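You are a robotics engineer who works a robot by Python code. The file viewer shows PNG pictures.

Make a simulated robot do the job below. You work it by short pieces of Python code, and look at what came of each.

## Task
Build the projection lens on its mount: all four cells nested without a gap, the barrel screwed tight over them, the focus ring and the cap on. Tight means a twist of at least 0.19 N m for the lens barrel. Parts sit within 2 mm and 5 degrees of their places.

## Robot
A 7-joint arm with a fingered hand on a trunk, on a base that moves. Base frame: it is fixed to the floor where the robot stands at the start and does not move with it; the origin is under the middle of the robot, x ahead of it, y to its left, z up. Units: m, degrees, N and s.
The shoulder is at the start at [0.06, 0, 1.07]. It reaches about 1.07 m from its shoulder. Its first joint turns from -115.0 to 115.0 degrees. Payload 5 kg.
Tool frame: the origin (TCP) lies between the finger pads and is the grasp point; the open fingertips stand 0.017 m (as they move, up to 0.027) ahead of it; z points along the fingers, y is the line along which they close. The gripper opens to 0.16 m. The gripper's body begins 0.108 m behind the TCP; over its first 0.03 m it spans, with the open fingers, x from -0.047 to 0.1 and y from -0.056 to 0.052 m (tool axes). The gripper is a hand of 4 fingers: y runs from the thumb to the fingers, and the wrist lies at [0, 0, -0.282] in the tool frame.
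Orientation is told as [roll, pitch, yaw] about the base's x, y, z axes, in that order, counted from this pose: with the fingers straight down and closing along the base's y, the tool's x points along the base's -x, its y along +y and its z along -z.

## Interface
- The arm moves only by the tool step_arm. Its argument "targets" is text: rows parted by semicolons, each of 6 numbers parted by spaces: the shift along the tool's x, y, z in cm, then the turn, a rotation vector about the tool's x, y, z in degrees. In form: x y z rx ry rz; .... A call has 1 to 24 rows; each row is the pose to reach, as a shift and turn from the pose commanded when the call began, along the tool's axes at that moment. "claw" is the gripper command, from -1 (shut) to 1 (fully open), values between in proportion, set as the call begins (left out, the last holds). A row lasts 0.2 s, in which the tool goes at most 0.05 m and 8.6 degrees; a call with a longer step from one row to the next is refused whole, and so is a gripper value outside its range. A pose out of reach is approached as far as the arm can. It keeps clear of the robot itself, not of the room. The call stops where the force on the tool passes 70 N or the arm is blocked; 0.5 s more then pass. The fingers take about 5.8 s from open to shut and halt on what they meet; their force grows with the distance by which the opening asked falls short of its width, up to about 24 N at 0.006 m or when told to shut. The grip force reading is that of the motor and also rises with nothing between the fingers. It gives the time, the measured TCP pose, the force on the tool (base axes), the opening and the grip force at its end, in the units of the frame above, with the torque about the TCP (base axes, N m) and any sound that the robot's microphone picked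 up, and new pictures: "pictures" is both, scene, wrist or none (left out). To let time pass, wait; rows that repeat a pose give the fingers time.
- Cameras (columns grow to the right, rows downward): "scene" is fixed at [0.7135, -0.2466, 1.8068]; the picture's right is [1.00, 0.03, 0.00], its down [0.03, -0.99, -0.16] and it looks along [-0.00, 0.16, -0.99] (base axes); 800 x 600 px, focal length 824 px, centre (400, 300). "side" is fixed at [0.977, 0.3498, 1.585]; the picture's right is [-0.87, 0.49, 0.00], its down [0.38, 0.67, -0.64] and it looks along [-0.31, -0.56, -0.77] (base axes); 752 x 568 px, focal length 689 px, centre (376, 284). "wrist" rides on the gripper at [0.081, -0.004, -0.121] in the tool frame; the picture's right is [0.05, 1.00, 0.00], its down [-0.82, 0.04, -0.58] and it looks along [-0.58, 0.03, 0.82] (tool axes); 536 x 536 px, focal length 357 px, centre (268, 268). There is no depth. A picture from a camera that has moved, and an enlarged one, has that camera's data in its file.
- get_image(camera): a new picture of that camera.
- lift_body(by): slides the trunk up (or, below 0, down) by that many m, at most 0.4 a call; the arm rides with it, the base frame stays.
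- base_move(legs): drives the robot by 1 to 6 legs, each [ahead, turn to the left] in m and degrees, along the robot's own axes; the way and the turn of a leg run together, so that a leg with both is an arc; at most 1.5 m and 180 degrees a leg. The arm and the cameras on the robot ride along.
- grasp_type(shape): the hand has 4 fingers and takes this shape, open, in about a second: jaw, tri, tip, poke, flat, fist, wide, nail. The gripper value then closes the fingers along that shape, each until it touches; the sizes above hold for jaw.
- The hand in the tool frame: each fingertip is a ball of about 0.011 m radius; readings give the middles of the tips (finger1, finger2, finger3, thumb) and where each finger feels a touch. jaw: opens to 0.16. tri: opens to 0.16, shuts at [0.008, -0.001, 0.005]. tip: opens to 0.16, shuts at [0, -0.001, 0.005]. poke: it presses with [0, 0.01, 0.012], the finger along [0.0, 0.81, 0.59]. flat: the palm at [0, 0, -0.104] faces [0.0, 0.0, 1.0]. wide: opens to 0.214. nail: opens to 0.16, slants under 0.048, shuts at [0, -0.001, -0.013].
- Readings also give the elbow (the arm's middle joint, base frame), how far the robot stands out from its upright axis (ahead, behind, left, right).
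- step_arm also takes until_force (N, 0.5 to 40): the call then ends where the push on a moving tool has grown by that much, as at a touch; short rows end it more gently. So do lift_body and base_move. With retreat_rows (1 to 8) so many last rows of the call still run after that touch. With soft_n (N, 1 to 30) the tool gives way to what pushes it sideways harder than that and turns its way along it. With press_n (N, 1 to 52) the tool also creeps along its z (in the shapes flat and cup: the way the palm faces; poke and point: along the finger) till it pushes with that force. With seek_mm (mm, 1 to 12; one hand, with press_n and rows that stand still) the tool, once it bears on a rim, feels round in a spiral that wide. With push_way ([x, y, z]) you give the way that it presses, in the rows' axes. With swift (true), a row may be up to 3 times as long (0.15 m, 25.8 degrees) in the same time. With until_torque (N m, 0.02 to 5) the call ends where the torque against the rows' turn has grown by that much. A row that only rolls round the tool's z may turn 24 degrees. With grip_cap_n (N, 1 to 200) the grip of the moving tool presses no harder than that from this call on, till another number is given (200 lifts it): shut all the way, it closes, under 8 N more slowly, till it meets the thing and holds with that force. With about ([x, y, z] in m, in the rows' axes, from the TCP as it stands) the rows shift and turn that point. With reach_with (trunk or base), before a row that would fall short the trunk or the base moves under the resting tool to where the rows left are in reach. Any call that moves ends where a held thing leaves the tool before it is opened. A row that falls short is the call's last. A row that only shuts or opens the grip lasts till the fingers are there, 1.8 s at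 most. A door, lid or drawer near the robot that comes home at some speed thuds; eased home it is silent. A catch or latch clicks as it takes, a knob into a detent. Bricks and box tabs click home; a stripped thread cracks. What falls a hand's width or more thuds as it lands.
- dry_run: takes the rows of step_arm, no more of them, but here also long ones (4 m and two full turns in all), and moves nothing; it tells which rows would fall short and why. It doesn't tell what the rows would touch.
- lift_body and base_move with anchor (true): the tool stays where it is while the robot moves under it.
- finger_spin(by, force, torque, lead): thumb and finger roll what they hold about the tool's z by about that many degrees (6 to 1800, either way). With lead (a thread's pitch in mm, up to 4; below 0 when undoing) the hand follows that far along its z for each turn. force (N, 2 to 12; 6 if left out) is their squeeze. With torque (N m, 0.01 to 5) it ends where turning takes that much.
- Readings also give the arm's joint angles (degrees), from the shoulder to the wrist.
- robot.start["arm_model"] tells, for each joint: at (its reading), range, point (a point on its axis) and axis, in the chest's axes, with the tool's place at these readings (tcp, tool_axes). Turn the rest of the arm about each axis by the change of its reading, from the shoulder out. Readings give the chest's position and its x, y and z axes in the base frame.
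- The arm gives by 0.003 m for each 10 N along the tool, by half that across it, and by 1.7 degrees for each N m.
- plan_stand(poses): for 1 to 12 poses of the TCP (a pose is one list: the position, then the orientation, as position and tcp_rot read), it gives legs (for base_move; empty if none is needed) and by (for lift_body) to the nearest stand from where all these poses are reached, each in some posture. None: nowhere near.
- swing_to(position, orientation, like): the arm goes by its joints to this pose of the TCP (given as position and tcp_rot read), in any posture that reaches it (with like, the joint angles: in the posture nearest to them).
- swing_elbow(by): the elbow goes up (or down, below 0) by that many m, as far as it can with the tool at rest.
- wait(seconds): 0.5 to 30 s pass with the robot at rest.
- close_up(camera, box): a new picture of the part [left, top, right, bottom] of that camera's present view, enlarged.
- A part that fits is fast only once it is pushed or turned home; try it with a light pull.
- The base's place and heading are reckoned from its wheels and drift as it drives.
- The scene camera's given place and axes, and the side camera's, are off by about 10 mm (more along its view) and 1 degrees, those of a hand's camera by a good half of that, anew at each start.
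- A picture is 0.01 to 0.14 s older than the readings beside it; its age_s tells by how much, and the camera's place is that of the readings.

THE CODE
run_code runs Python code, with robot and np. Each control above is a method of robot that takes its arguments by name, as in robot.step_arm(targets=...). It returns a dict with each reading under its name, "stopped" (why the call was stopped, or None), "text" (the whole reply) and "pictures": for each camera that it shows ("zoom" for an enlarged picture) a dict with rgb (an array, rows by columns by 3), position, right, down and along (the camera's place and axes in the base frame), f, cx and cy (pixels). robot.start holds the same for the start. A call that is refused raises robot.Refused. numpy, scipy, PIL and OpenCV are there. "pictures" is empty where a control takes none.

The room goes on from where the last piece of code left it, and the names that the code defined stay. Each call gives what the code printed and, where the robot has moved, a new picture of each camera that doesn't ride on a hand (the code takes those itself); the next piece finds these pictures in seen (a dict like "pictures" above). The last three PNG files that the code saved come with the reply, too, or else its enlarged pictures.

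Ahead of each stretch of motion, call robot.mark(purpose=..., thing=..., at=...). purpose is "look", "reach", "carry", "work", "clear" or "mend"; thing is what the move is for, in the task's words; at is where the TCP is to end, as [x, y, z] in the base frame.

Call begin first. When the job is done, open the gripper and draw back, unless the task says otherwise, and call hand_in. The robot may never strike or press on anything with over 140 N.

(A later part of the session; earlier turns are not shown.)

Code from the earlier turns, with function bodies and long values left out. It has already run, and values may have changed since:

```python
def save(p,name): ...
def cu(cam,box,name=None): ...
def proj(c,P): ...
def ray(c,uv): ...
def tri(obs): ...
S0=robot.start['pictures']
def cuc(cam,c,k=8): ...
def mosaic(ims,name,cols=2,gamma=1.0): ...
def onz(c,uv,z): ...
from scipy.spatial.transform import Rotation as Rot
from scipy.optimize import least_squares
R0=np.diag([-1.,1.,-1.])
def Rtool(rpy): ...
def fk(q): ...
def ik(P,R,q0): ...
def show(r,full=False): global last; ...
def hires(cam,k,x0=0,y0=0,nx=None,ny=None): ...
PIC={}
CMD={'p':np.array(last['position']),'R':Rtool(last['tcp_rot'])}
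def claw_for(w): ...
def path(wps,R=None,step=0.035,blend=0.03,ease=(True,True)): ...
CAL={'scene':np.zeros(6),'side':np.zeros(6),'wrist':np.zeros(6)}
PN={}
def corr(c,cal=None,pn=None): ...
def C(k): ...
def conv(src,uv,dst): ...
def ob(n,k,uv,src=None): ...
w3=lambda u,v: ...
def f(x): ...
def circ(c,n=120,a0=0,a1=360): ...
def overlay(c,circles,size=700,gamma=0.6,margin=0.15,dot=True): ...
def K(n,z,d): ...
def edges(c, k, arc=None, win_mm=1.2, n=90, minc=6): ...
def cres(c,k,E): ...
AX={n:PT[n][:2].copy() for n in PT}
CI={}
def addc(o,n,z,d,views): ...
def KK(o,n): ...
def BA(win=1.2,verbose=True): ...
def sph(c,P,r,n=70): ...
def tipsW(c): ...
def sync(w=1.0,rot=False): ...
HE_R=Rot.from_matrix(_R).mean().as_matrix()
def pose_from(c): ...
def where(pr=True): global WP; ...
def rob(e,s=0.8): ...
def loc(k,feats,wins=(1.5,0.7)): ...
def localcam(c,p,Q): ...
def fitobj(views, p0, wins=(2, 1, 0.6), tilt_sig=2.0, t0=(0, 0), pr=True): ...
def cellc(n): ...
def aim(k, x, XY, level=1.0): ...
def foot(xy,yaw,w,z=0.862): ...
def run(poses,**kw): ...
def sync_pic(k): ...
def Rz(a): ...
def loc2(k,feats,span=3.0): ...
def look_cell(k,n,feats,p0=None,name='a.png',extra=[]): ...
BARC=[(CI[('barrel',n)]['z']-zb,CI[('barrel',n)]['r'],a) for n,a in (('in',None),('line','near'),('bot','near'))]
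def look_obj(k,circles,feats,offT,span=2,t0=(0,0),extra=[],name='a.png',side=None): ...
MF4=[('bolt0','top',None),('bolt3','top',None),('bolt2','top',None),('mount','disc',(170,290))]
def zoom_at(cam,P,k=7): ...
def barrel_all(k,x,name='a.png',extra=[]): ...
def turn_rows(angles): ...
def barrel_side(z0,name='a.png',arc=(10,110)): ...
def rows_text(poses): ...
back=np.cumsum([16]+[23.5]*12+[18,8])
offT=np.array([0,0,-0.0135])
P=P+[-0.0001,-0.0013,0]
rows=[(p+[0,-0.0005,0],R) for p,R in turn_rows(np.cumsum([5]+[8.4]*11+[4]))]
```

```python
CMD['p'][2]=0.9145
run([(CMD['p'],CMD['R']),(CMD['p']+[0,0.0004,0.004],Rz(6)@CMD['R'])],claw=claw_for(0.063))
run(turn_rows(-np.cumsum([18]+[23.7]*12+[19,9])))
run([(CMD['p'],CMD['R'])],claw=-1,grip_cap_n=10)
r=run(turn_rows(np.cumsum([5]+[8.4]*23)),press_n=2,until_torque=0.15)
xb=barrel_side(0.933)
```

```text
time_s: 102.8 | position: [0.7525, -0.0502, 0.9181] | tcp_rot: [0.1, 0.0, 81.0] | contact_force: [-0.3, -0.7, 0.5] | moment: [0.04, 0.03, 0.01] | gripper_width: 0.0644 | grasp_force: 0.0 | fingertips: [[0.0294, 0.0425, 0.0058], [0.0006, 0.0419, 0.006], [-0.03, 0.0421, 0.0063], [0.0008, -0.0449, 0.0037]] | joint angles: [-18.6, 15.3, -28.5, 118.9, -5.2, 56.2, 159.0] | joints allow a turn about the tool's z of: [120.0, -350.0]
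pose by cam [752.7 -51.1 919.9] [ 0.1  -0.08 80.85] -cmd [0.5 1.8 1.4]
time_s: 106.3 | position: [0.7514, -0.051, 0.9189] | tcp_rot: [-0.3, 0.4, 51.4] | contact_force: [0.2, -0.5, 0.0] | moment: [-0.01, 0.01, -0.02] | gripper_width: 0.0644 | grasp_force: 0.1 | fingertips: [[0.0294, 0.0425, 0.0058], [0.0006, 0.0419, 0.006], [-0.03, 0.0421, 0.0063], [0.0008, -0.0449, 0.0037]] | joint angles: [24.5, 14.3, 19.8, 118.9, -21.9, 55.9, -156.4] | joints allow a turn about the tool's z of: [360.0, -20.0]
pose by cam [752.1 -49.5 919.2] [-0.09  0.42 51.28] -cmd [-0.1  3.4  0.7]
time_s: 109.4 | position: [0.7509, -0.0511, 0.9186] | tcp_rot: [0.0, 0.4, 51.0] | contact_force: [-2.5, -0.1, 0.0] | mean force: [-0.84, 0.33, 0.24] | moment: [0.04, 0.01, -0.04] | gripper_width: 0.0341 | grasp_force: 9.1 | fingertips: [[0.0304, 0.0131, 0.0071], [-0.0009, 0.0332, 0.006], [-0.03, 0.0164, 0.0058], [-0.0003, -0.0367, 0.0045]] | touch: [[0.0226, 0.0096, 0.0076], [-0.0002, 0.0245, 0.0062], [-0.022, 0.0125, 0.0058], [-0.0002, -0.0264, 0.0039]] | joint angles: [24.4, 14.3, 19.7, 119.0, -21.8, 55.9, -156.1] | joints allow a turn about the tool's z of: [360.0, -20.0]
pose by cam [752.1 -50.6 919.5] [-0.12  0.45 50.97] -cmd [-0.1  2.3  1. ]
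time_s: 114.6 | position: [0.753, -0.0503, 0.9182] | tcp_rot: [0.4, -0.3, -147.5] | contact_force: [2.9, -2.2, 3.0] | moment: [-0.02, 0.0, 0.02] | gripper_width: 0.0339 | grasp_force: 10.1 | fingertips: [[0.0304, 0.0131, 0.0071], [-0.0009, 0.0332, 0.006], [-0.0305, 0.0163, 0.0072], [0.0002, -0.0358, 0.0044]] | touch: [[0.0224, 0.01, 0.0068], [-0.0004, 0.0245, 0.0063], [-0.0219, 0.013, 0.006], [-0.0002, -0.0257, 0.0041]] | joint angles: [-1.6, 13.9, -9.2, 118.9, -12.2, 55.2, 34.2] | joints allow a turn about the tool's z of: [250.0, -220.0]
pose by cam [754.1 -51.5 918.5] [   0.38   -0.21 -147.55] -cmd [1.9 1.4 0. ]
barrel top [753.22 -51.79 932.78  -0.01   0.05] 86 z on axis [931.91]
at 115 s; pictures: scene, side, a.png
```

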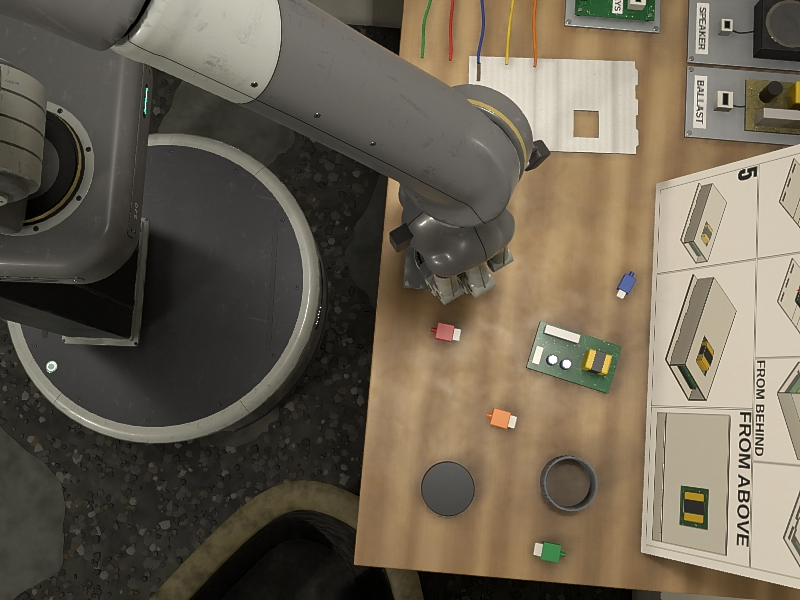

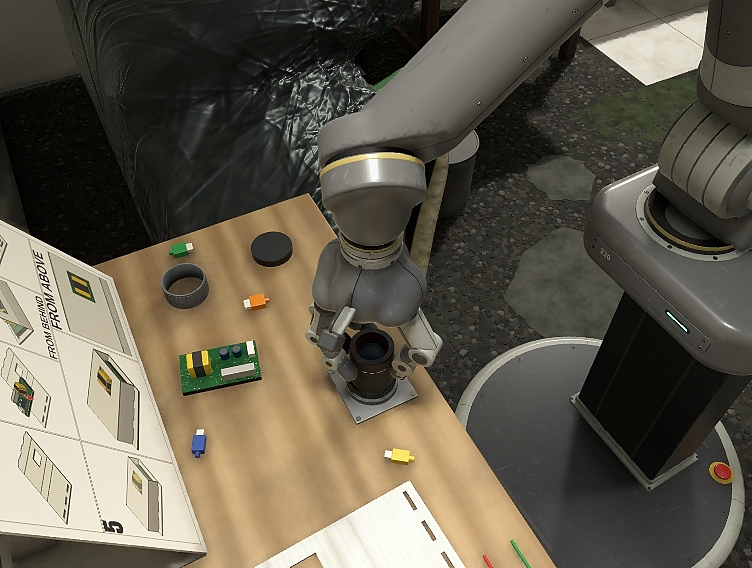

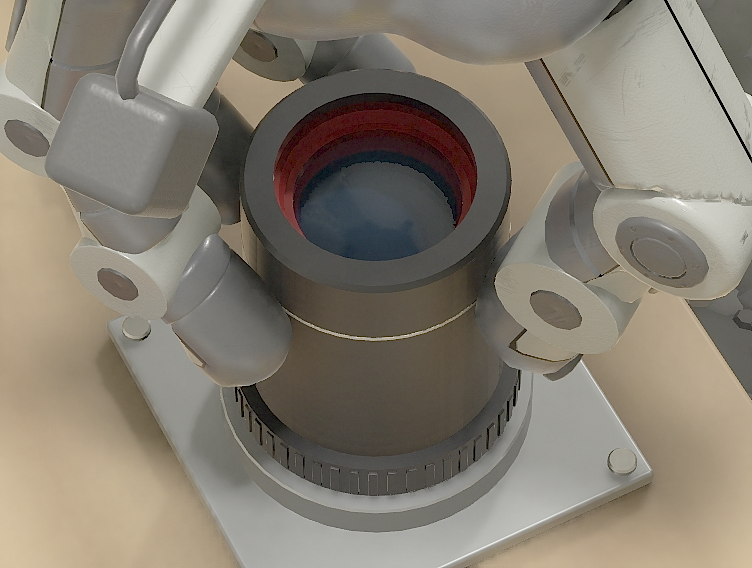

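```python
r=run(turn_rows(np.cumsum([5]+[8.4]*15+[5])),press_n=2,until_torque=0.15)
xb=barrel_side(0.932)
```

```text
time_s: 118.4 | position: [0.7513, -0.0508, 0.9169] | tcp_rot: [-0.1, 0.2, 76.6] | contact_force: [-2.2, -2.8, 1.1] | moment: [-0.03, 0.04, 0.05] | gripper_width: 0.0339 | grasp_force: 10.1 | fingertips: [[0.0304, 0.0131, 0.0071], [-0.0009, 0.0332, 0.006], [-0.03, 0.016, 0.0055], [-0.0002, -0.0373, 0.0044]] | touch: [[0.0233, 0.0108, 0.0069], [0.0, 0.0248, 0.006], [-0.0223, 0.0124, 0.007], [-0.0007, -0.0264, 0.0042]] | joint angles: [-21.5, 15.7, -31.7, 119.2, -4.0, 55.8, 162.5] | joints allow a turn about the tool's z of: [120.0, -350.0]
pose by cam [750.9 -50.7 916.5] [-0.06  0.19 76.62] -cmd [-1.3  2.2 -2. ]
barrel top [753.21 -51.82 932.15  -0.08   0.04] 79 z on axis [931.31]
at 118 s; pictures: scene, side, a.png
```

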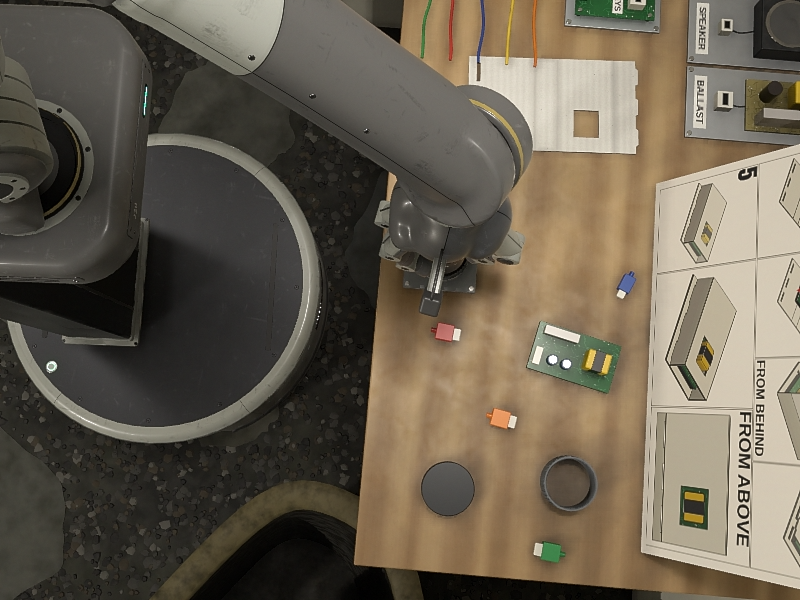

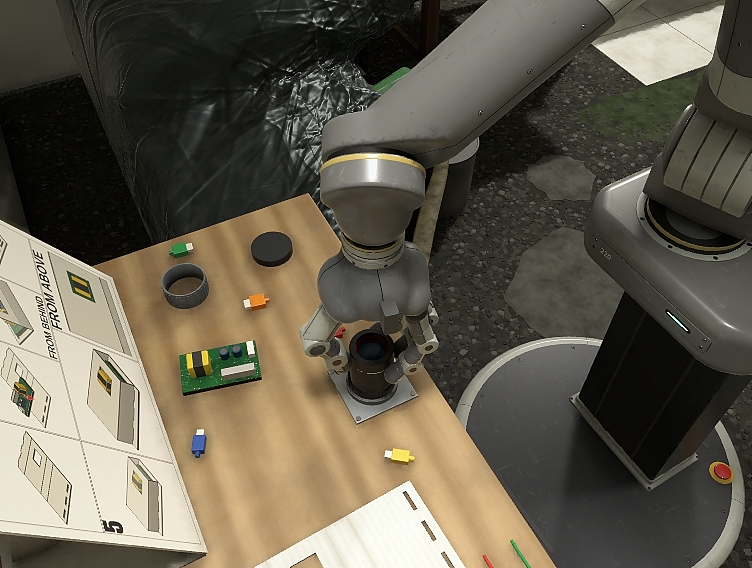

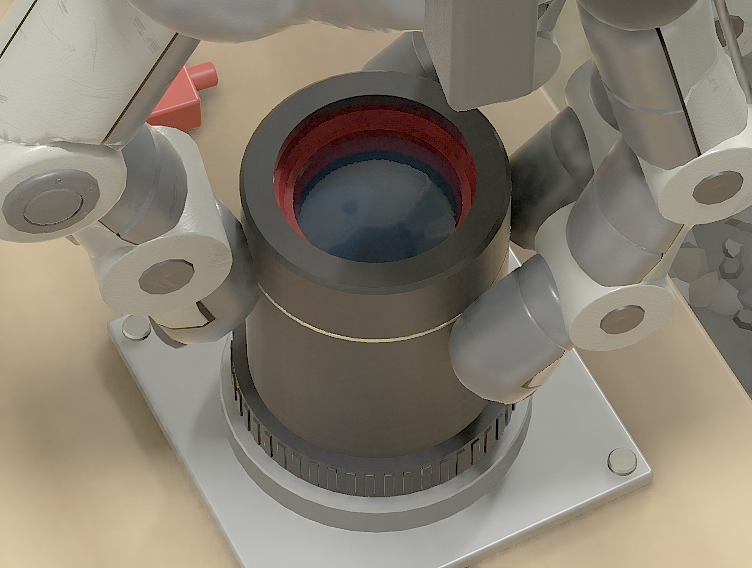

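```python
CMD['p'][2]=0.9163
run([(CMD['p'],CMD['R']),(CMD['p']+[0,0,0.001],Rz(6)@CMD['R'])],claw=claw_for(0.063))
run(turn_rows(-np.cumsum([18]+[23.7]*11+[16,8])))
run([(CMD['p'],CMD['R'])],claw=-1,grip_cap_n=12)
r=run(turn_rows(np.cumsum([4]+[7]*23)),press_n=2,until_torque=0.14)
xb=barrel_side(0.9315)
```

```text
time_s: 120.0 | position: [0.7509, -0.0495, 0.9182] | tcp_rot: [-0.2, 0.1, 82.7] | contact_force: [0.2, 0.0, 1.3] | moment: [0.02, 0.01, -0.01] | gripper_width: 0.0643 | grasp_force: 0.1 | fingertips: [[0.0302, 0.0425, 0.0053], [-0.0001, 0.042, 0.0057], [-0.0293, 0.0433, 0.0057], [-0.0003, -0.0452, 0.0043]] | joint angles: [-20.7, 15.4, -30.6, 119.1, -4.5, 55.9, 156.9] | joints allow a turn about the tool's z of: [120.0, -350.0]
pose by cam [752.3 -50.  919.1] [-0.11  0.14 82.7 ] -cmd [0.1 2.9 1.8]
time_s: 123.3 | position: [0.7517, -0.0507, 0.9172] | tcp_rot: [-0.3, 0.3, 25.9] | contact_force: [-0.5, 0.0, -0.3] | moment: [-0.01, 0.0, 0.0] | gripper_width: 0.0642 | grasp_force: 0.1 | fingertips: [[0.0302, 0.0425, 0.0053], [-0.0001, 0.042, 0.0057], [-0.0301, 0.0422, 0.006], [-0.0003, -0.0452, 0.0043]] | joint angles: [20.0, 14.0, 14.8, 119.2, -20.0, 55.5, -132.4] | joints allow a turn about the tool's z of: [360.0, -40.0]
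pose by cam [751.5 -50.5 919.2] [-0.23  0.38 25.83] -cmd [-0.7  2.4  1.9]
time_s: 126.5 | position: [0.7502, -0.0501, 0.9168] | tcp_rot: [-0.2, 0.3, 25.8] | contact_force: [0.5, 2.1, -0.4] | mean force: [-0.03, 0.87, 0.34] | moment: [0.03, 0.03, 0.06] | gripper_width: 0.0332 | grasp_force: 12.1 | fingertips: [[0.0296, 0.0144, 0.0054], [-0.0003, 0.0326, 0.0055], [-0.0298, 0.0143, 0.0073], [-0.0003, -0.0365, 0.0038]] | touch: [[0.0213, 0.0113, 0.0063], [-0.0008, 0.0236, 0.0063], [-0.0229, 0.0107, 0.0067], [0.001, -0.0273, 0.0048]] | joint angles: [20.0, 14.0, 14.8, 119.1, -19.9, 55.5, -132.3] | joints allow a turn about the tool's z of: [360.0, -40.0]
pose by cam [752.1 -49.2 917.4] [-0.19  0.35 25.79] -cmd [-0.1  3.7  0.1]
time_s: 130.6 | position: [0.7542, -0.0502, 0.9175] | tcp_rot: [0.2, -0.5, -87.8] | contact_force: [1.2, -1.0, 0.2] | moment: [-0.03, -0.01, -0.15] | gripper_width: 0.0325 | grasp_force: 11.4 | fingertips: [[0.0296, 0.0144, 0.0054], [-0.0005, 0.0322, 0.0062], [-0.0297, 0.0137, 0.0077], [-0.0003, -0.0365, 0.0038]] | touch: [[0.0224, 0.0116, 0.0056], [-0.0014, 0.0235, 0.0055], [-0.0228, 0.0094, 0.0074], [0.0009, -0.0269, 0.004]] | joint angles: [5.2, 13.7, -1.6, 119.1, -14.4, 54.7, -23.1] | joints allow a turn about the tool's z of: [310.0, -160.0] | stopped in row 18: the torque grew by the amount asked; the commanded pose is now the measured one
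pose by cam [753.9 -50.3 917.5] [  0.25  -0.35 -87.78] -cmd [1.7 2.6 0.2]
barrel top [753.11 -52.   931.42  -0.02   0.04] 53 z on axis [930.85]
at 131 s; pictures: scene, side, a.png
```

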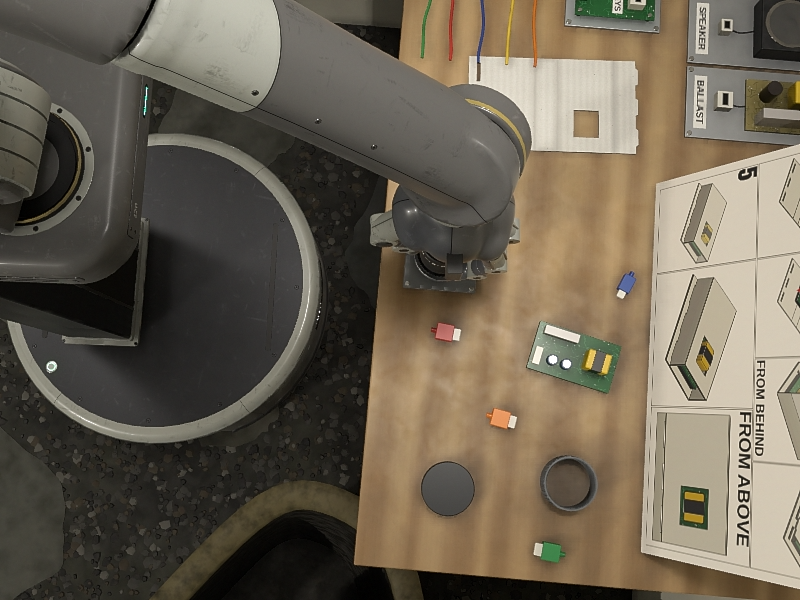

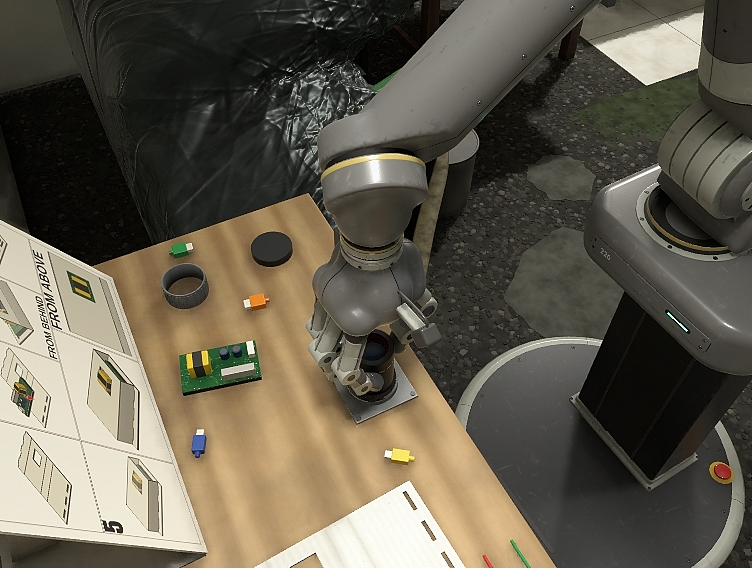

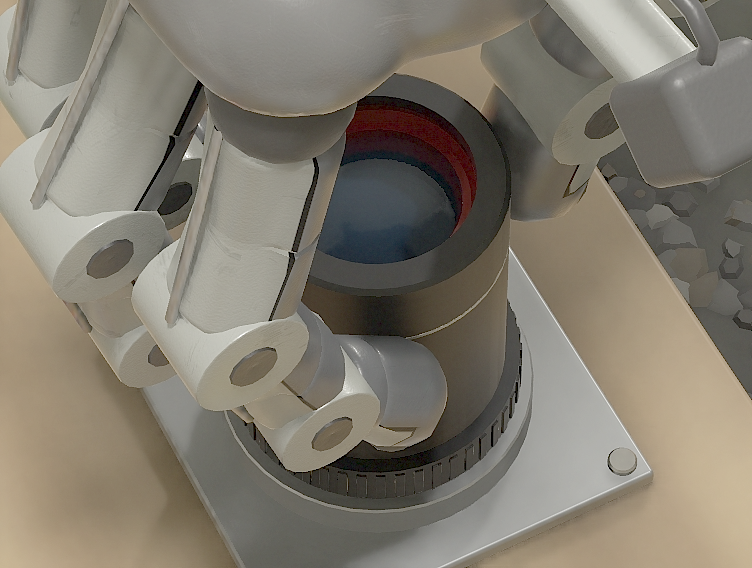

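```python
r=run(turn_rows(np.arange(1,7)*1.0),until_torque=0.40,grip_cap_n=16)
```

```text
time_s: 132.7 | position: [0.7543, -0.05, 0.9176] | tcp_rot: [0.3, -0.5, -92.7] | contact_force: [2.6, -2.6, -0.3] | moment: [0.05, -0.06, 0.37] | gripper_width: 0.0325 | grasp_force: 16.0 | fingertips: [[0.0297, 0.0131, 0.0061], [-0.0005, 0.0322, 0.0062], [-0.0297, 0.0137, 0.0077], [-0.0003, -0.0365, 0.0038]] | touch: [[0.0234, 0.011, 0.0061], [-0.0004, 0.0248, 0.0061], [-0.0231, 0.0101, 0.0078], [0.0007, -0.0273, 0.0037]] | joint angles: [4.5, 13.6, -2.3, 119.2, -14.2, 54.6, -18.5] | joints allow a turn about the tool's z of: [310.0, -160.0]
pose by cam [753.4 -49.9 916.7] [  0.44  -0.42 -92.63] -cmd [-0.5  0.4 -0.8]
at 133 s; pictures: scene, side
```

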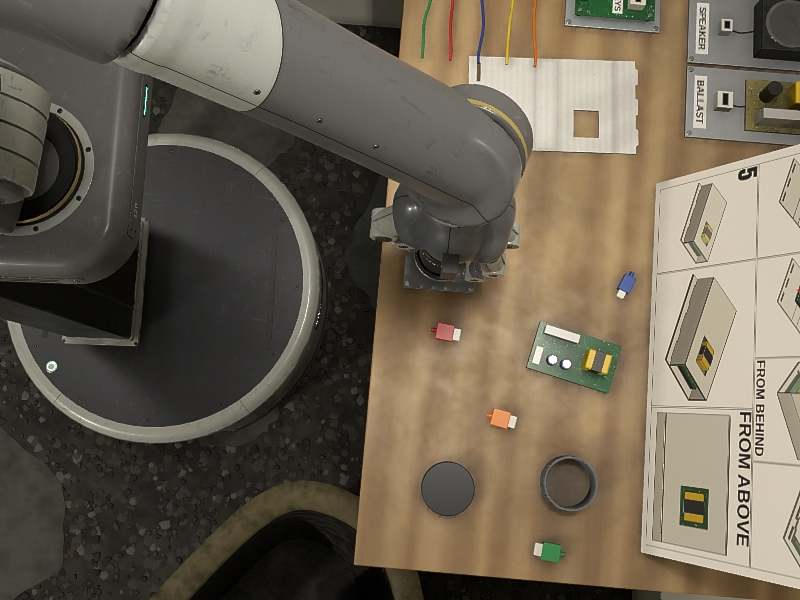

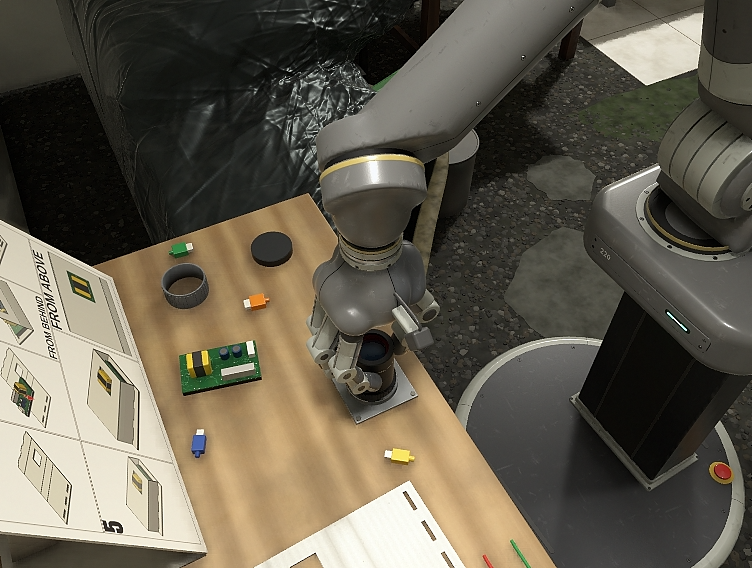

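```python
# hand-eye offset seen while turning about the barrel's axis
sh=np.array([-0.85,1.35,0])
for cam in ('scene','side'):
    c=S0[cam];CAL[cam]=CAL[cam]+np.r_[np.c_[c['right'],c['down'],c['along']].T@sh,0,0,0]
CAL['wrist']=CAL['wrist']+np.r_[HE_R.T@(R0.T@sh),0,0,0]
for o in AX: AX[o]=AX[o]+sh[:2]/1000
M=AX['mount'];Gc=AX['ring'];print(M,Gc)
robot.mark(purpose='clear',thing='lens barrel',at=[float(M[0]),float(M[1]),0.97])
run([(CMD['p'],CMD['R'])],claw=claw_for(0.075))
CMD['p'],CMD['R']=where(False)
robot.mark(purpose='reach',thing='focus ring',at=[float(Gc[0]),float(Gc[1]),0.8745])
RG=Rtool([0,0,-93])
run(path([[*CMD['p'][:2],0.975],[*Gc,0.965],[*Gc,0.906]],RG,step=0.035,blend=0.022))
PIC['w32']=hires('wrist',2,0,0,2,2)
loc2('w32',[('ring','in',None)],2)
print(pose_from(PIC['w32'])[0]*1000+PN['w32'][:3])
mosaic([overlay(C('w32'),[KK('ring','in'),KK('ring','botin')],800,0.6,0.3),zoom_at('side',np.r_[M,0.895],6)],'a.png',2,0.8)
```

```text
[ 0.75218854 -0.05080126] [ 0.8992636  -0.30182804]
time_s: 134.3 | position: [0.7516, -0.0486, 0.9162] | tcp_rot: [0.2, -0.2, -93.3] | contact_force: [-0.3, 0.4, 0.1] | mean force: [0.9, -0.98, 0.15] | moment: [-0.01, 0.0, -0.01] | gripper_width: 0.076 | grasp_force: 0.1 | fingertips: [[0.03, 0.0479, 0.0064], [0.0, 0.0485, 0.0072], [-0.0299, 0.049, 0.0059], [0.0001, -0.0503, 0.0046]] | joint angles: [4.4, 13.6, -2.4, 119.2, -14.2, 54.7, -17.8] | joints allow a turn about the tool's z of: [310.0, -160.0]
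pose by cam [752.7 -49.  916.7] [  0.28  -0.32 -93.32] -cmd [-1.2  1.3 -0.8]
time_s: 137.5 | position: [0.9005, -0.3064, 0.906] | tcp_rot: [-0.2, -0.1, -93.4] | contact_force: [0.1, 0.3, -0.3] | moment: [0.03, -0.01, 0.01] | gripper_width: 0.0757 | grasp_force: 0.1 | fingertips: [[0.03, 0.0479, 0.0064], [0.0, 0.0485, 0.0072], [-0.0299, 0.049, 0.0059], [0.0001, -0.0503, 0.0046]] | joint angles: [23.5, 43.6, -6.9, 72.4, -16.3, 75.9, -48.3] | joints allow a turn about the tool's z of: [300.0, -140.0]
pose by cam [ 901.  -306.3  905.7] [ -0.2   -0.14 -93.38] -cmd [ 1.7 -4.5 -0.3]
loc2 15 [-1.89  0.46 -0.09  0.    0.    0.  ]
[ 899.09075811 -305.83930129  905.59334027]
at 137 s; pictures: scene, side, a.png
```

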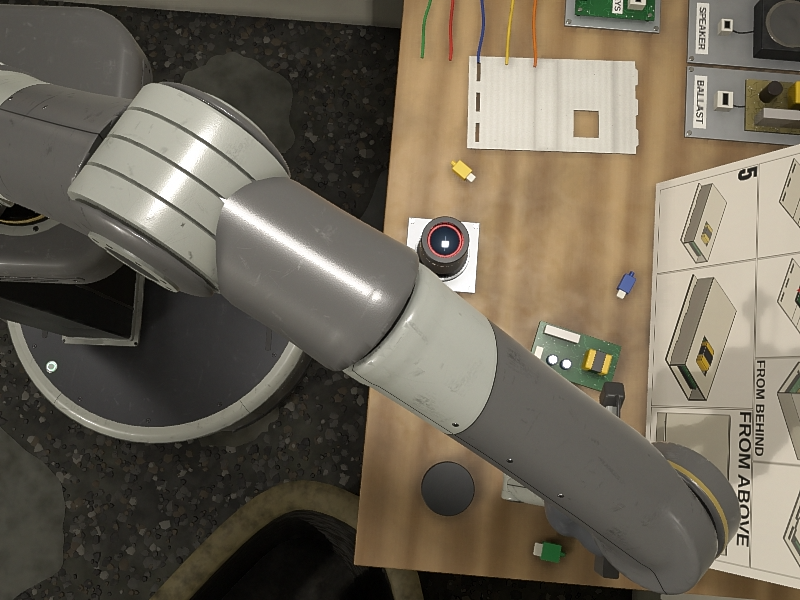

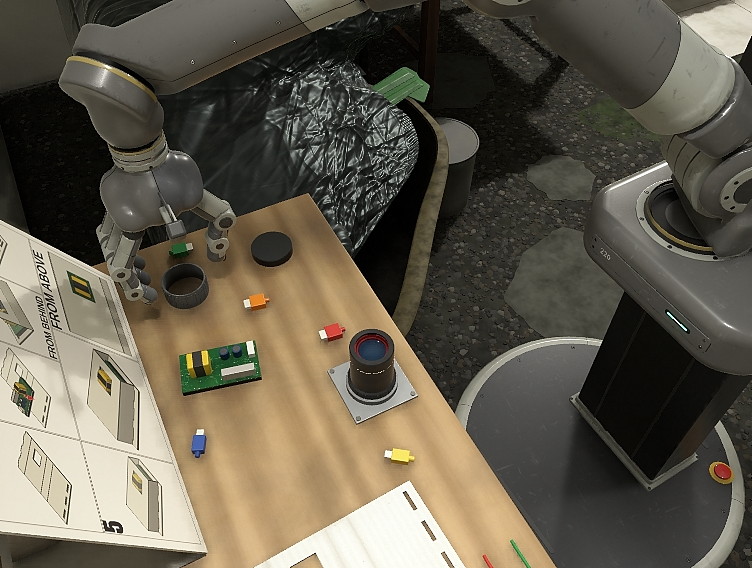

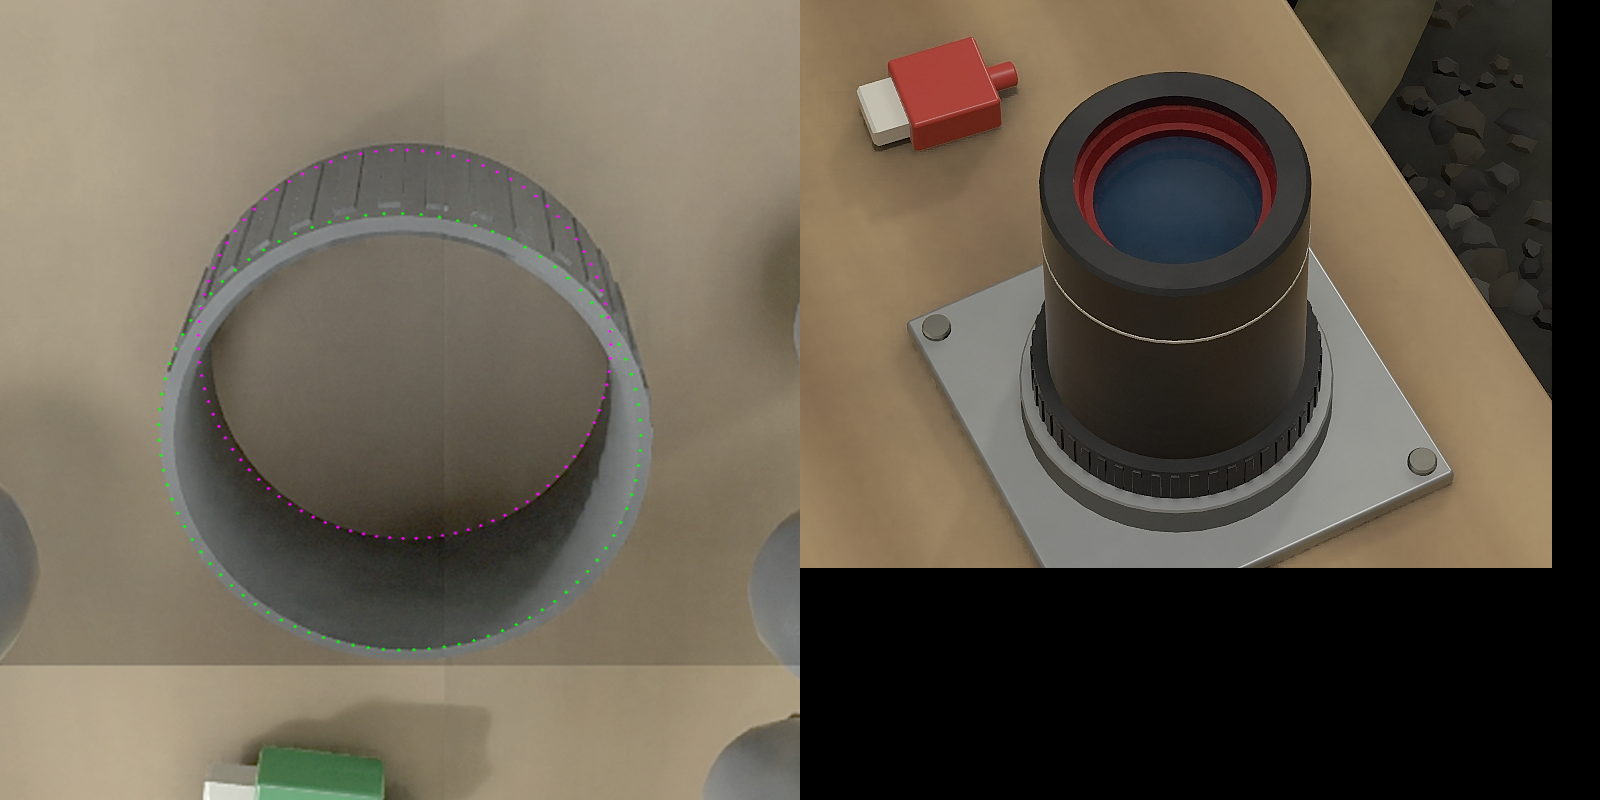

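```python
def fit_model(o,p0,circs,views,wins=(0.8,0.5,0.4)):
    # circs: {name:(z,d)}, views: {pic:{name:arc}}
    nm=list(circs);x=np.r_[np.array(p0)*1000,np.concatenate([[circs[n][0]*1000,circs[n][1]/2] for n in nm])];x0=x.copy()
    kk=lambda x,n:np.r_[x[:2],x[2+2*nm.index(n):][:2]]/1000
    for win in wins:
        ED=[(C(k),n,edges(C(k),kk(x,n),arc,win,minc=3),k) for k in views for n,arc in views[k].items()];ED=[e for e in ED if len(e[2])]
        x=least_squares(lambda x:np.concatenate([(x-x0)/2]+[rob(cres(c,kk(x,n),E)) for c,n,E,k in ED])).x
    print(x.round(2),[(k,n,len(E),round(float(np.median(np.abs(cres(c,kk(x,n),E)))),2)) for c,n,E,k in ED])
    AX[o]=x[:2]/1000
    for n in nm: CI[(o,n)]={'z':kk(x,n)[2],'r':kk(x,n)[3],'v':{}}
fit_model('ring',np.array([0.9003,-0.3025]),{'in':(0.8775,54.4),'out':(0.8775,57.4),'botin':(0.851,53.8),'bot':(0.8503,57.4)},
  {'sc':{'in':None,'out':'far','botin':'far'},'sd':{'in':None,'out':None,'botin':'far2','bot':'near'},'w1':{'in':None,'out':None,'botin':'far2','bot':'near'}})
loc2('w32',[('ring','in',None),('ring','out',None),('ring','botin','far')],2)
print(pose_from(PIC['w32'])[0]*1000+PN['w32'][:3])
mosaic([overlay(C(k),[KK('ring',n) for n in ('in','out','botin','bot')],600,0.6,0.08) for k in ('sc','sd','w1','w32')],'a.png',2)
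```

```text
Traceback (most recent call last):
  File "code58", line 12, in <module>
    fit_model('ring',np.array([0.9003,-0.3025]),{'in':(0.8775,54.4),'out':(0.8775,57.4),'botin':(0.851,53.8),'bot':(0.8503,57.4)},
    ~~~~~~~~~^^^^^^^^^^^^^^^^^^^^^^^^^^^^^^^^^^^^^^^^^^^^^^^^^^^^^^^^^^^^^^^^^^^^^^^^^^^^^^^^^^^^^^^^^^^^^^^^^^^^^^^^^^^^^^^^^^^^^
  File "code58", line 8, in fit_model
    x=least_squares(lambda x:np.concatenate([(x-x0)/2]+[rob(cres(c,kk(x,n),E)) for c,n,E,k in ED])).x
      ~~~~~~~~~~~~~^^^^^^^^^^^^^^^^^^^^^^^^^^^^^^^^^^^^^^^^^^^^^^^^^^^^^^^^^^^^^^^^^^^^^^^^^^^^^^^^
TypeError: least_squares() missing 1 required positional argument: 'x0'
at 137 s; pictures: none, as the robot has not moved
```

```python
def fit_model(o,p0,circs,views,wins=(0.8,0.5,0.4)):
    nm=list(circs);x=np.r_[np.array(p0)*1000,np.concatenate([[circs[n][0]*1000,circs[n][1]/2] for n in nm])];x0=x.copy()
    kk=lambda x,n:np.r_[x[:2],x[2+2*nm.index(n):][:2]]/1000
    for win in wins:
        ED=[(C(k),n,edges(C(k),kk(x,n),arc,win,minc=3),k) for k in views for n,arc in views[k].items()];ED=[e for e in ED if len(e[2])]
        x=least_squares(lambda x:np.concatenate([(x-x0)/2]+[rob(cres(c,kk(x,n),E)) for c,n,E,k in ED]),x).x
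    print(x.round(2),[(k,n,len(E),round(float(np.median(np.abs(cres(c,kk(x,n),E)))),2)) for c,n,E,k in ED])
    AX[o]=x[:2]/1000
    for n in nm: CI[(o,n)]={'z':kk(x,n)[2],'r':kk(x,n)[3],'v':{}}
fit_model('ring',np.array([0.9003,-0.3025]),{'in':(0.8775,54.4),'out':(0.8775,57.4),'botin':(0.851,53.8),'bot':(0.8503,57.4)},
  {'sc':{'in':None,'out':'far','botin':'far'},'sd':{'in':None,'out':None,'botin':'far2','bot':'near'},'w1':{'in':None,'out':None,'botin':'far2','bot':'near'}})
loc2('w32',[('ring','in',None),('ring','out',None),('ring','botin','far')],2)
print(pose_from(PIC['w32'])[0]*1000+PN['w32'][:3])
mosaic([overlay(C(k),[KK('ring',n) for n in ('in','out','botin','bot')],600,0.6,0.08) for k in ('sc','sd','w1','w32')],'a.png',2)
```

```text
[ 899.79 -302.3   878.02   27.32  877.99   28.95  850.33   27.15  850.01   28.83] [('sc', 'in', 90, 0.17), ('sc', 'out', 30, 0.25), ('sc', 'botin', 7, 0.44), ('sd', 'in', 82, 0.19), ('sd', 'out', 90, 0.18), ('sd', 'botin', 17, 0.17), ('sd', 'bot', 32, 0.09), ('w1', 'in', 85, 0.23), ('w1', 'out', 90, 0.03), ('w1', 'botin', 17, 0.04), ('w1', 'bot', 31, 0.2)]
loc2 83 [-2.01  1.2   0.98 -0.04  0.01  0.  ]
[ 898.97262437 -305.09870052  906.66661809]
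at 137 s; pictures: a.png
```

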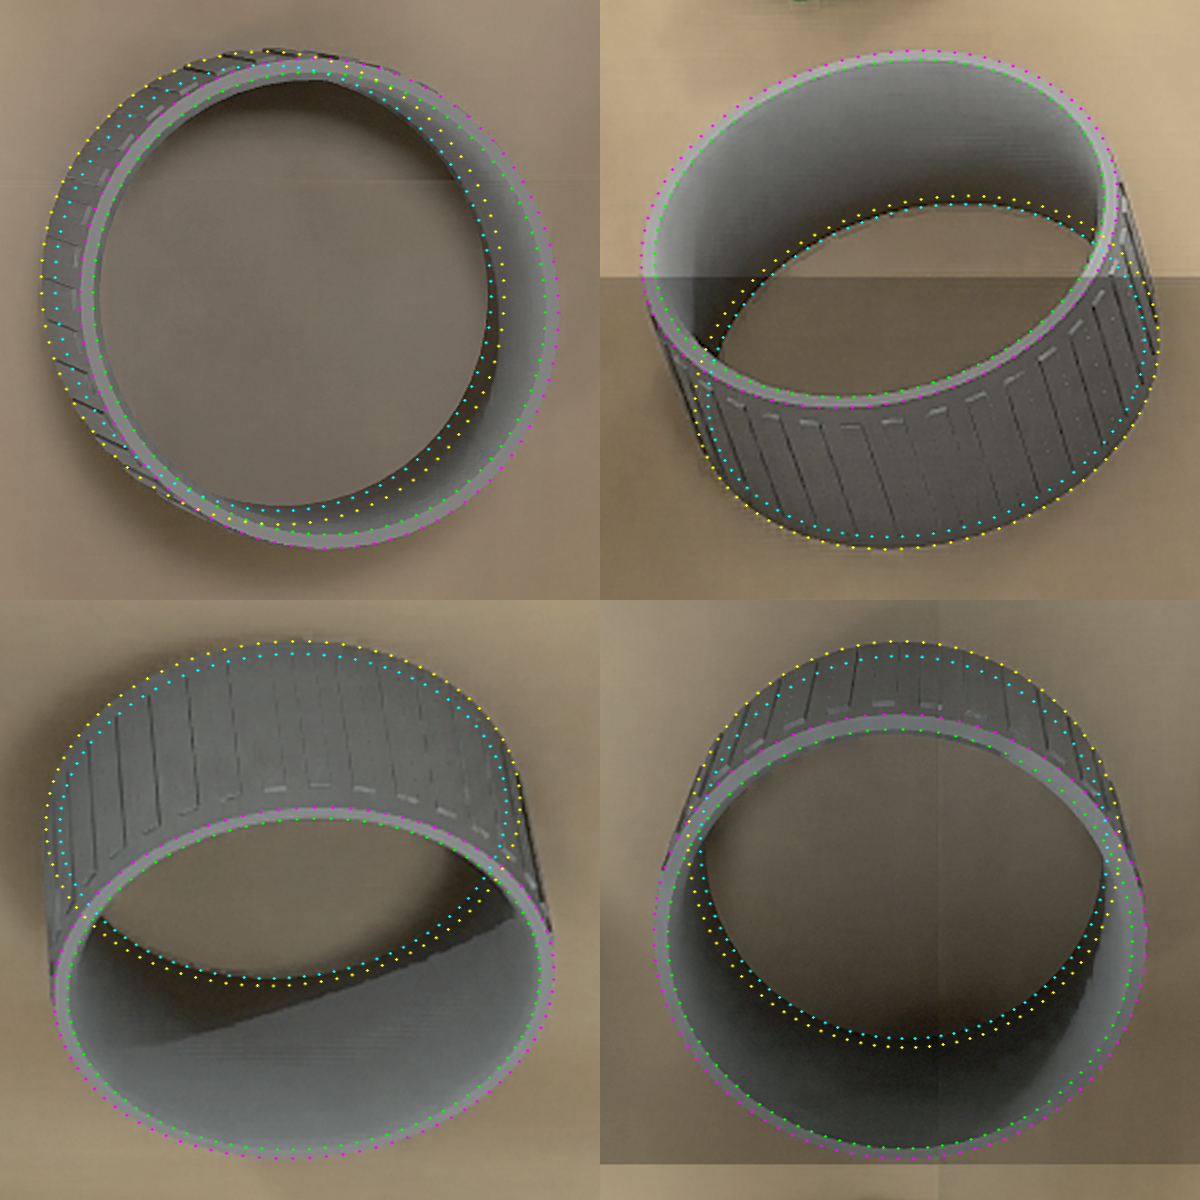

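```python
sync_pic('w32');Gc=AX['ring']
G=np.r_[Gc,0.8735]
run(path([[*G[:2],0.896],G],RG,step=0.011))
run([(G,RG)],claw=-1,grip_cap_n=14)
zr=CI[('ring','in')]['z']
RINGC=[(CI[('ring',n)]['z']-zr,CI[('ring',n)]['r'],a) for n,a in (('in',None),('out',None),('botin','far'),('bot','near'))]
PIC['w33']=hires('wrist',2,0,0,2,2);PN['w33']=PN['w32']*0.7
x,cv=fitobj([(C('w33'),RINGC)],np.r_[Gc,zr],wins=(1.0,0.7,0.5))
sync_pic('w33');offT=CMD['R'].T@(x[:3]/1000-CMD['p']);print('ring top in tool',offT*1000)
mosaic([overlay(C('w33'),cv,700,0.6,0.3)],'a.png',1)
```

```text
time_s: 138.8 | position: [0.8982, -0.3012, 0.8719] | tcp_rot: [0.3, 0.0, -92.8] | contact_force: [-0.1, 0.3, -0.6] | moment: [-0.01, -0.01, -0.02] | gripper_width: 0.0758 | grasp_force: 0.0 | fingertips: [[0.03, 0.0479, 0.0064], [0.0, 0.0485, 0.0072], [-0.0299, 0.049, 0.0059], [0.0001, -0.0503, 0.0046]] | joint angles: [23.6, 45.0, -6.2, 75.2, -14.2, 70.2, -46.8] | joints allow a turn about the tool's z of: [300.0, -140.0]
pose by cam [ 900.5 -301.1  872.3] [  0.41   0.02 -92.78] -cmd [ 0.7  1.2 -1.2]
time_s: 141.7 | position: [0.8983, -0.3012, 0.8722] | tcp_rot: [0.3, 0.0, -92.8] | contact_force: [0.1, -0.3, 1.1] | mean force: [-0.04, 0.17, 0.03] | moment: [-0.01, 0.02, 0.02] | gripper_width: 0.0437 | grasp_force: 15.0 | fingertips: [[0.0302, 0.018, 0.005], [-0.0002, 0.0367, 0.0061], [-0.0297, 0.0234, 0.0065], [0.0005, -0.0393, 0.0037]] | touch: [[0.0219, 0.0154, 0.0059], [0.0001, 0.0275, 0.0062], [-0.0244, 0.0174, 0.0065], [0.0002, -0.0296, 0.0042]] | joint angles: [23.6, 45.0, -6.3, 75.2, -14.2, 70.2, -46.8] | joints allow a turn about the tool's z of: [300.0, -140.0]
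pose by cam [ 900.5 -301.1  872.6] [  0.44  -0.   -92.78] -cmd [ 0.7  1.2 -0.9]
obj [ 899.88 -302.32  878.06   -0.21    2.06] [(50, 0.71), (55, 0.84), (13, 1.05), (17, 1.2)]
ring top in tool [-2.05375232  0.90790086 -4.73079456]
at 142 s; pictures: scene, side, a.png
```

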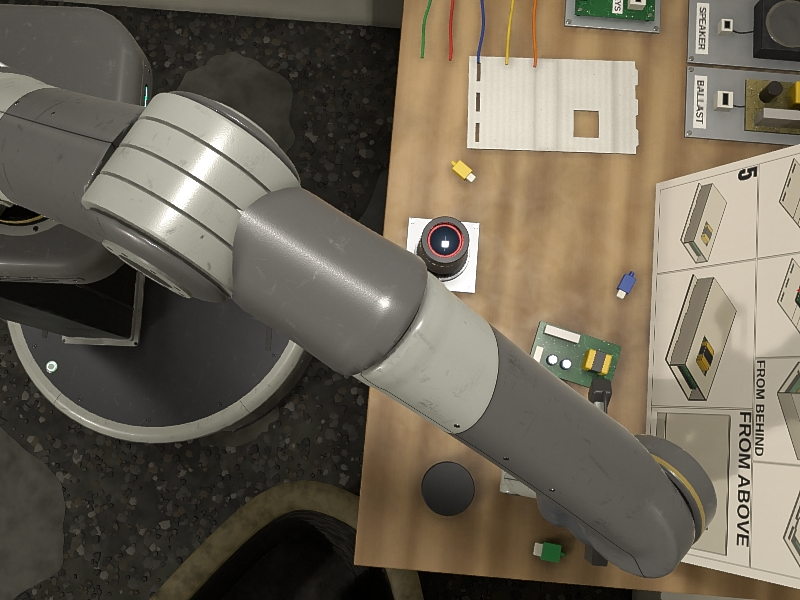

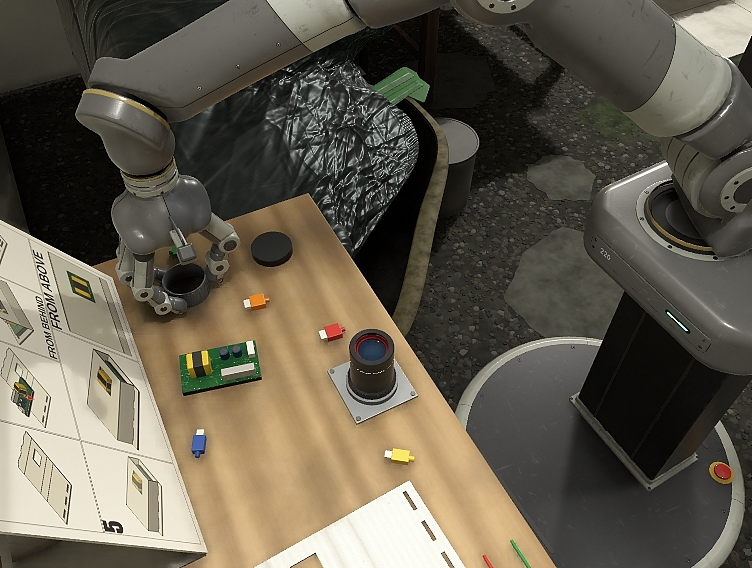

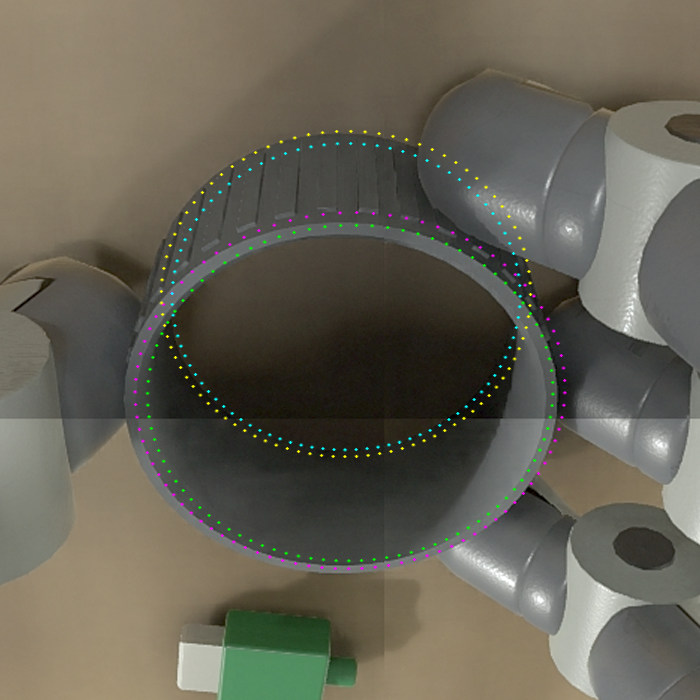

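```python
def fitobj2(views,p0,span=2,t0=(0,0),tilt_sig=1.5):
    best=None
    for dx in np.arange(-span,span+.1,1.0):
        for dy in np.arange(-span,span+.1,1.0):
            try: x,cv=fitobj(views,np.array(p0)+[dx/1000,dy/1000,0],wins=(0.8,0.5),t0=t0,tilt_sig=tilt_sig,pr=False)
            except Exception: continue
            Q=Rot.from_rotvec([x[3],x[4],0],degrees=True).as_matrix();s=0
            for c,cs in views:
                lc=localcam(c,x[:3]/1000,Q)
                for dz,r,arc in cs:
                    kk=np.array([0,0,dz,r]);E=edges(lc,kk,arc,0.5,minc=3)
                    if len(E): s+=(np.abs(cres(lc,kk,E))<0.6).sum()
            if best is None or s>best[0]: best=(s,x)
    print('score',best[0]);return fitobj(views,best[1][:3]/1000,wins=(0.5,0.4),t0=best[1][3:],tilt_sig=tilt_sig)
x,cv=fitobj2([(C('w33'),RINGC)],np.r_[Gc,zr])
offT=CMD['R'].T@(x[:3]/1000-CMD['p']);print('ring top in tool',offT*1000)
ZB=0.9309;HR=0.028
RM=Rz(-40)@CMD['R'];T=M-(RM@offT)[:2]+[0.0,-0.003]
zh=ZB+0.009+HR+offT[2]
robot.mark(purpose='carry',thing='focus ring',at=[float(M[0]),float(M[1]),0.895])
run(path([[*CMD['p'][:2],0.95],[T[0]+0.04,T[1]-0.06,0.985],[*T,0.985],[*T,zh]],RM,step=0.033,blend=0.03))
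def look_obj(k,circles,feats,offT,span=2,t0=(0,0),extra=[],name='a.png'):
    PIC[k]=hires('wrist',2,0,0,2,2)
    if feats: loc2(k,feats,span)
    p,R=pose_from(PIC[k]);p=p+PN.get(k,np.zeros(6))[:3]/1000
    x,cv=fitobj2([(C(k),circles)],p+R@offT,1,t0=t0)
    print('offset to mount',(x[:2]-M*1000).round(2),'in tool',(R.T@(x[:3]-p*1000)).round(2))
    global SDZ;SDZ=zoom_at('side',x[:3]/1000-[0,0,0.025],5)
    mosaic([overlay(C(k),cv+extra+[KK(o,n) for o,n,a in feats],800,0.5,0.08),overlay(SDZ,cv+extra,800,0.5,0.12)],name,2)
    return x
AX['bm']=M+[-0.0001,-0.0001]
for n,(dz,r_,a) in zip(('in','line','bot'),BARC): CI[('bm',n)]={'z':ZB+dz,'r':r_,'v':{}}
MF5=[('bolt0','top',None),('bolt1','top',None),('bolt2','top',None),('mount','disc',(-10,100)),('bm','line','near')]
x=look_obj('w34',RINGC,MF5,offT,extra=[KK('bm','in')])
```

```text
score 191
obj [ 898.6  -302.52  879.55    1.29    1.18] [(77, 0.2), (90, 0.06), (17, 0.51), (21, 0.07)]
ring top in tool [-2.32356499 -0.34148515 -6.23075289]
time_s: 145.0 | position: [0.7544, -0.0536, 0.9617] | tcp_rot: [0.1, -0.1, -132.7] | contact_force: [-0.6, -0.3, -0.1] | moment: [0.02, -0.02, 0.03] | gripper_width: 0.0432 | grasp_force: 14.3 | fingertips: [[0.0302, 0.018, 0.005], [-0.0002, 0.0367, 0.0061], [-0.0298, 0.0232, 0.0059], [0.0005, -0.0393, 0.0037]] | touch: [[0.0219, 0.0153, 0.0062], [-0.0006, 0.0279, 0.0061], [-0.0237, 0.0181, 0.0054], [-0.0001, -0.0293, 0.0034]] | joint angles: [-2.6, 10.2, -10.7, 116.0, -14.8, 63.1, 16.9] | joints allow a turn about the tool's z of: [160.0, -190.0]
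pose by cam [754.6 -54.6 962.9] [   0.17    0.04 -132.78] -cmd [ 0.5 -2.2  1.2]
loc2 104 [-0.88  1.24 -0.84 -0.03 -0.   -0.02]
score 184
obj [751.88 -54.74 968.09   2.18   0.48] [(66, 0.02), (87, 0.15), (30, 0.3), (23, 0.2)]
offset to mount [-0.3  -3.94] in tool [-2.27 -0.36 -6.08]
at 145 s; pictures: scene, side, a.png
```

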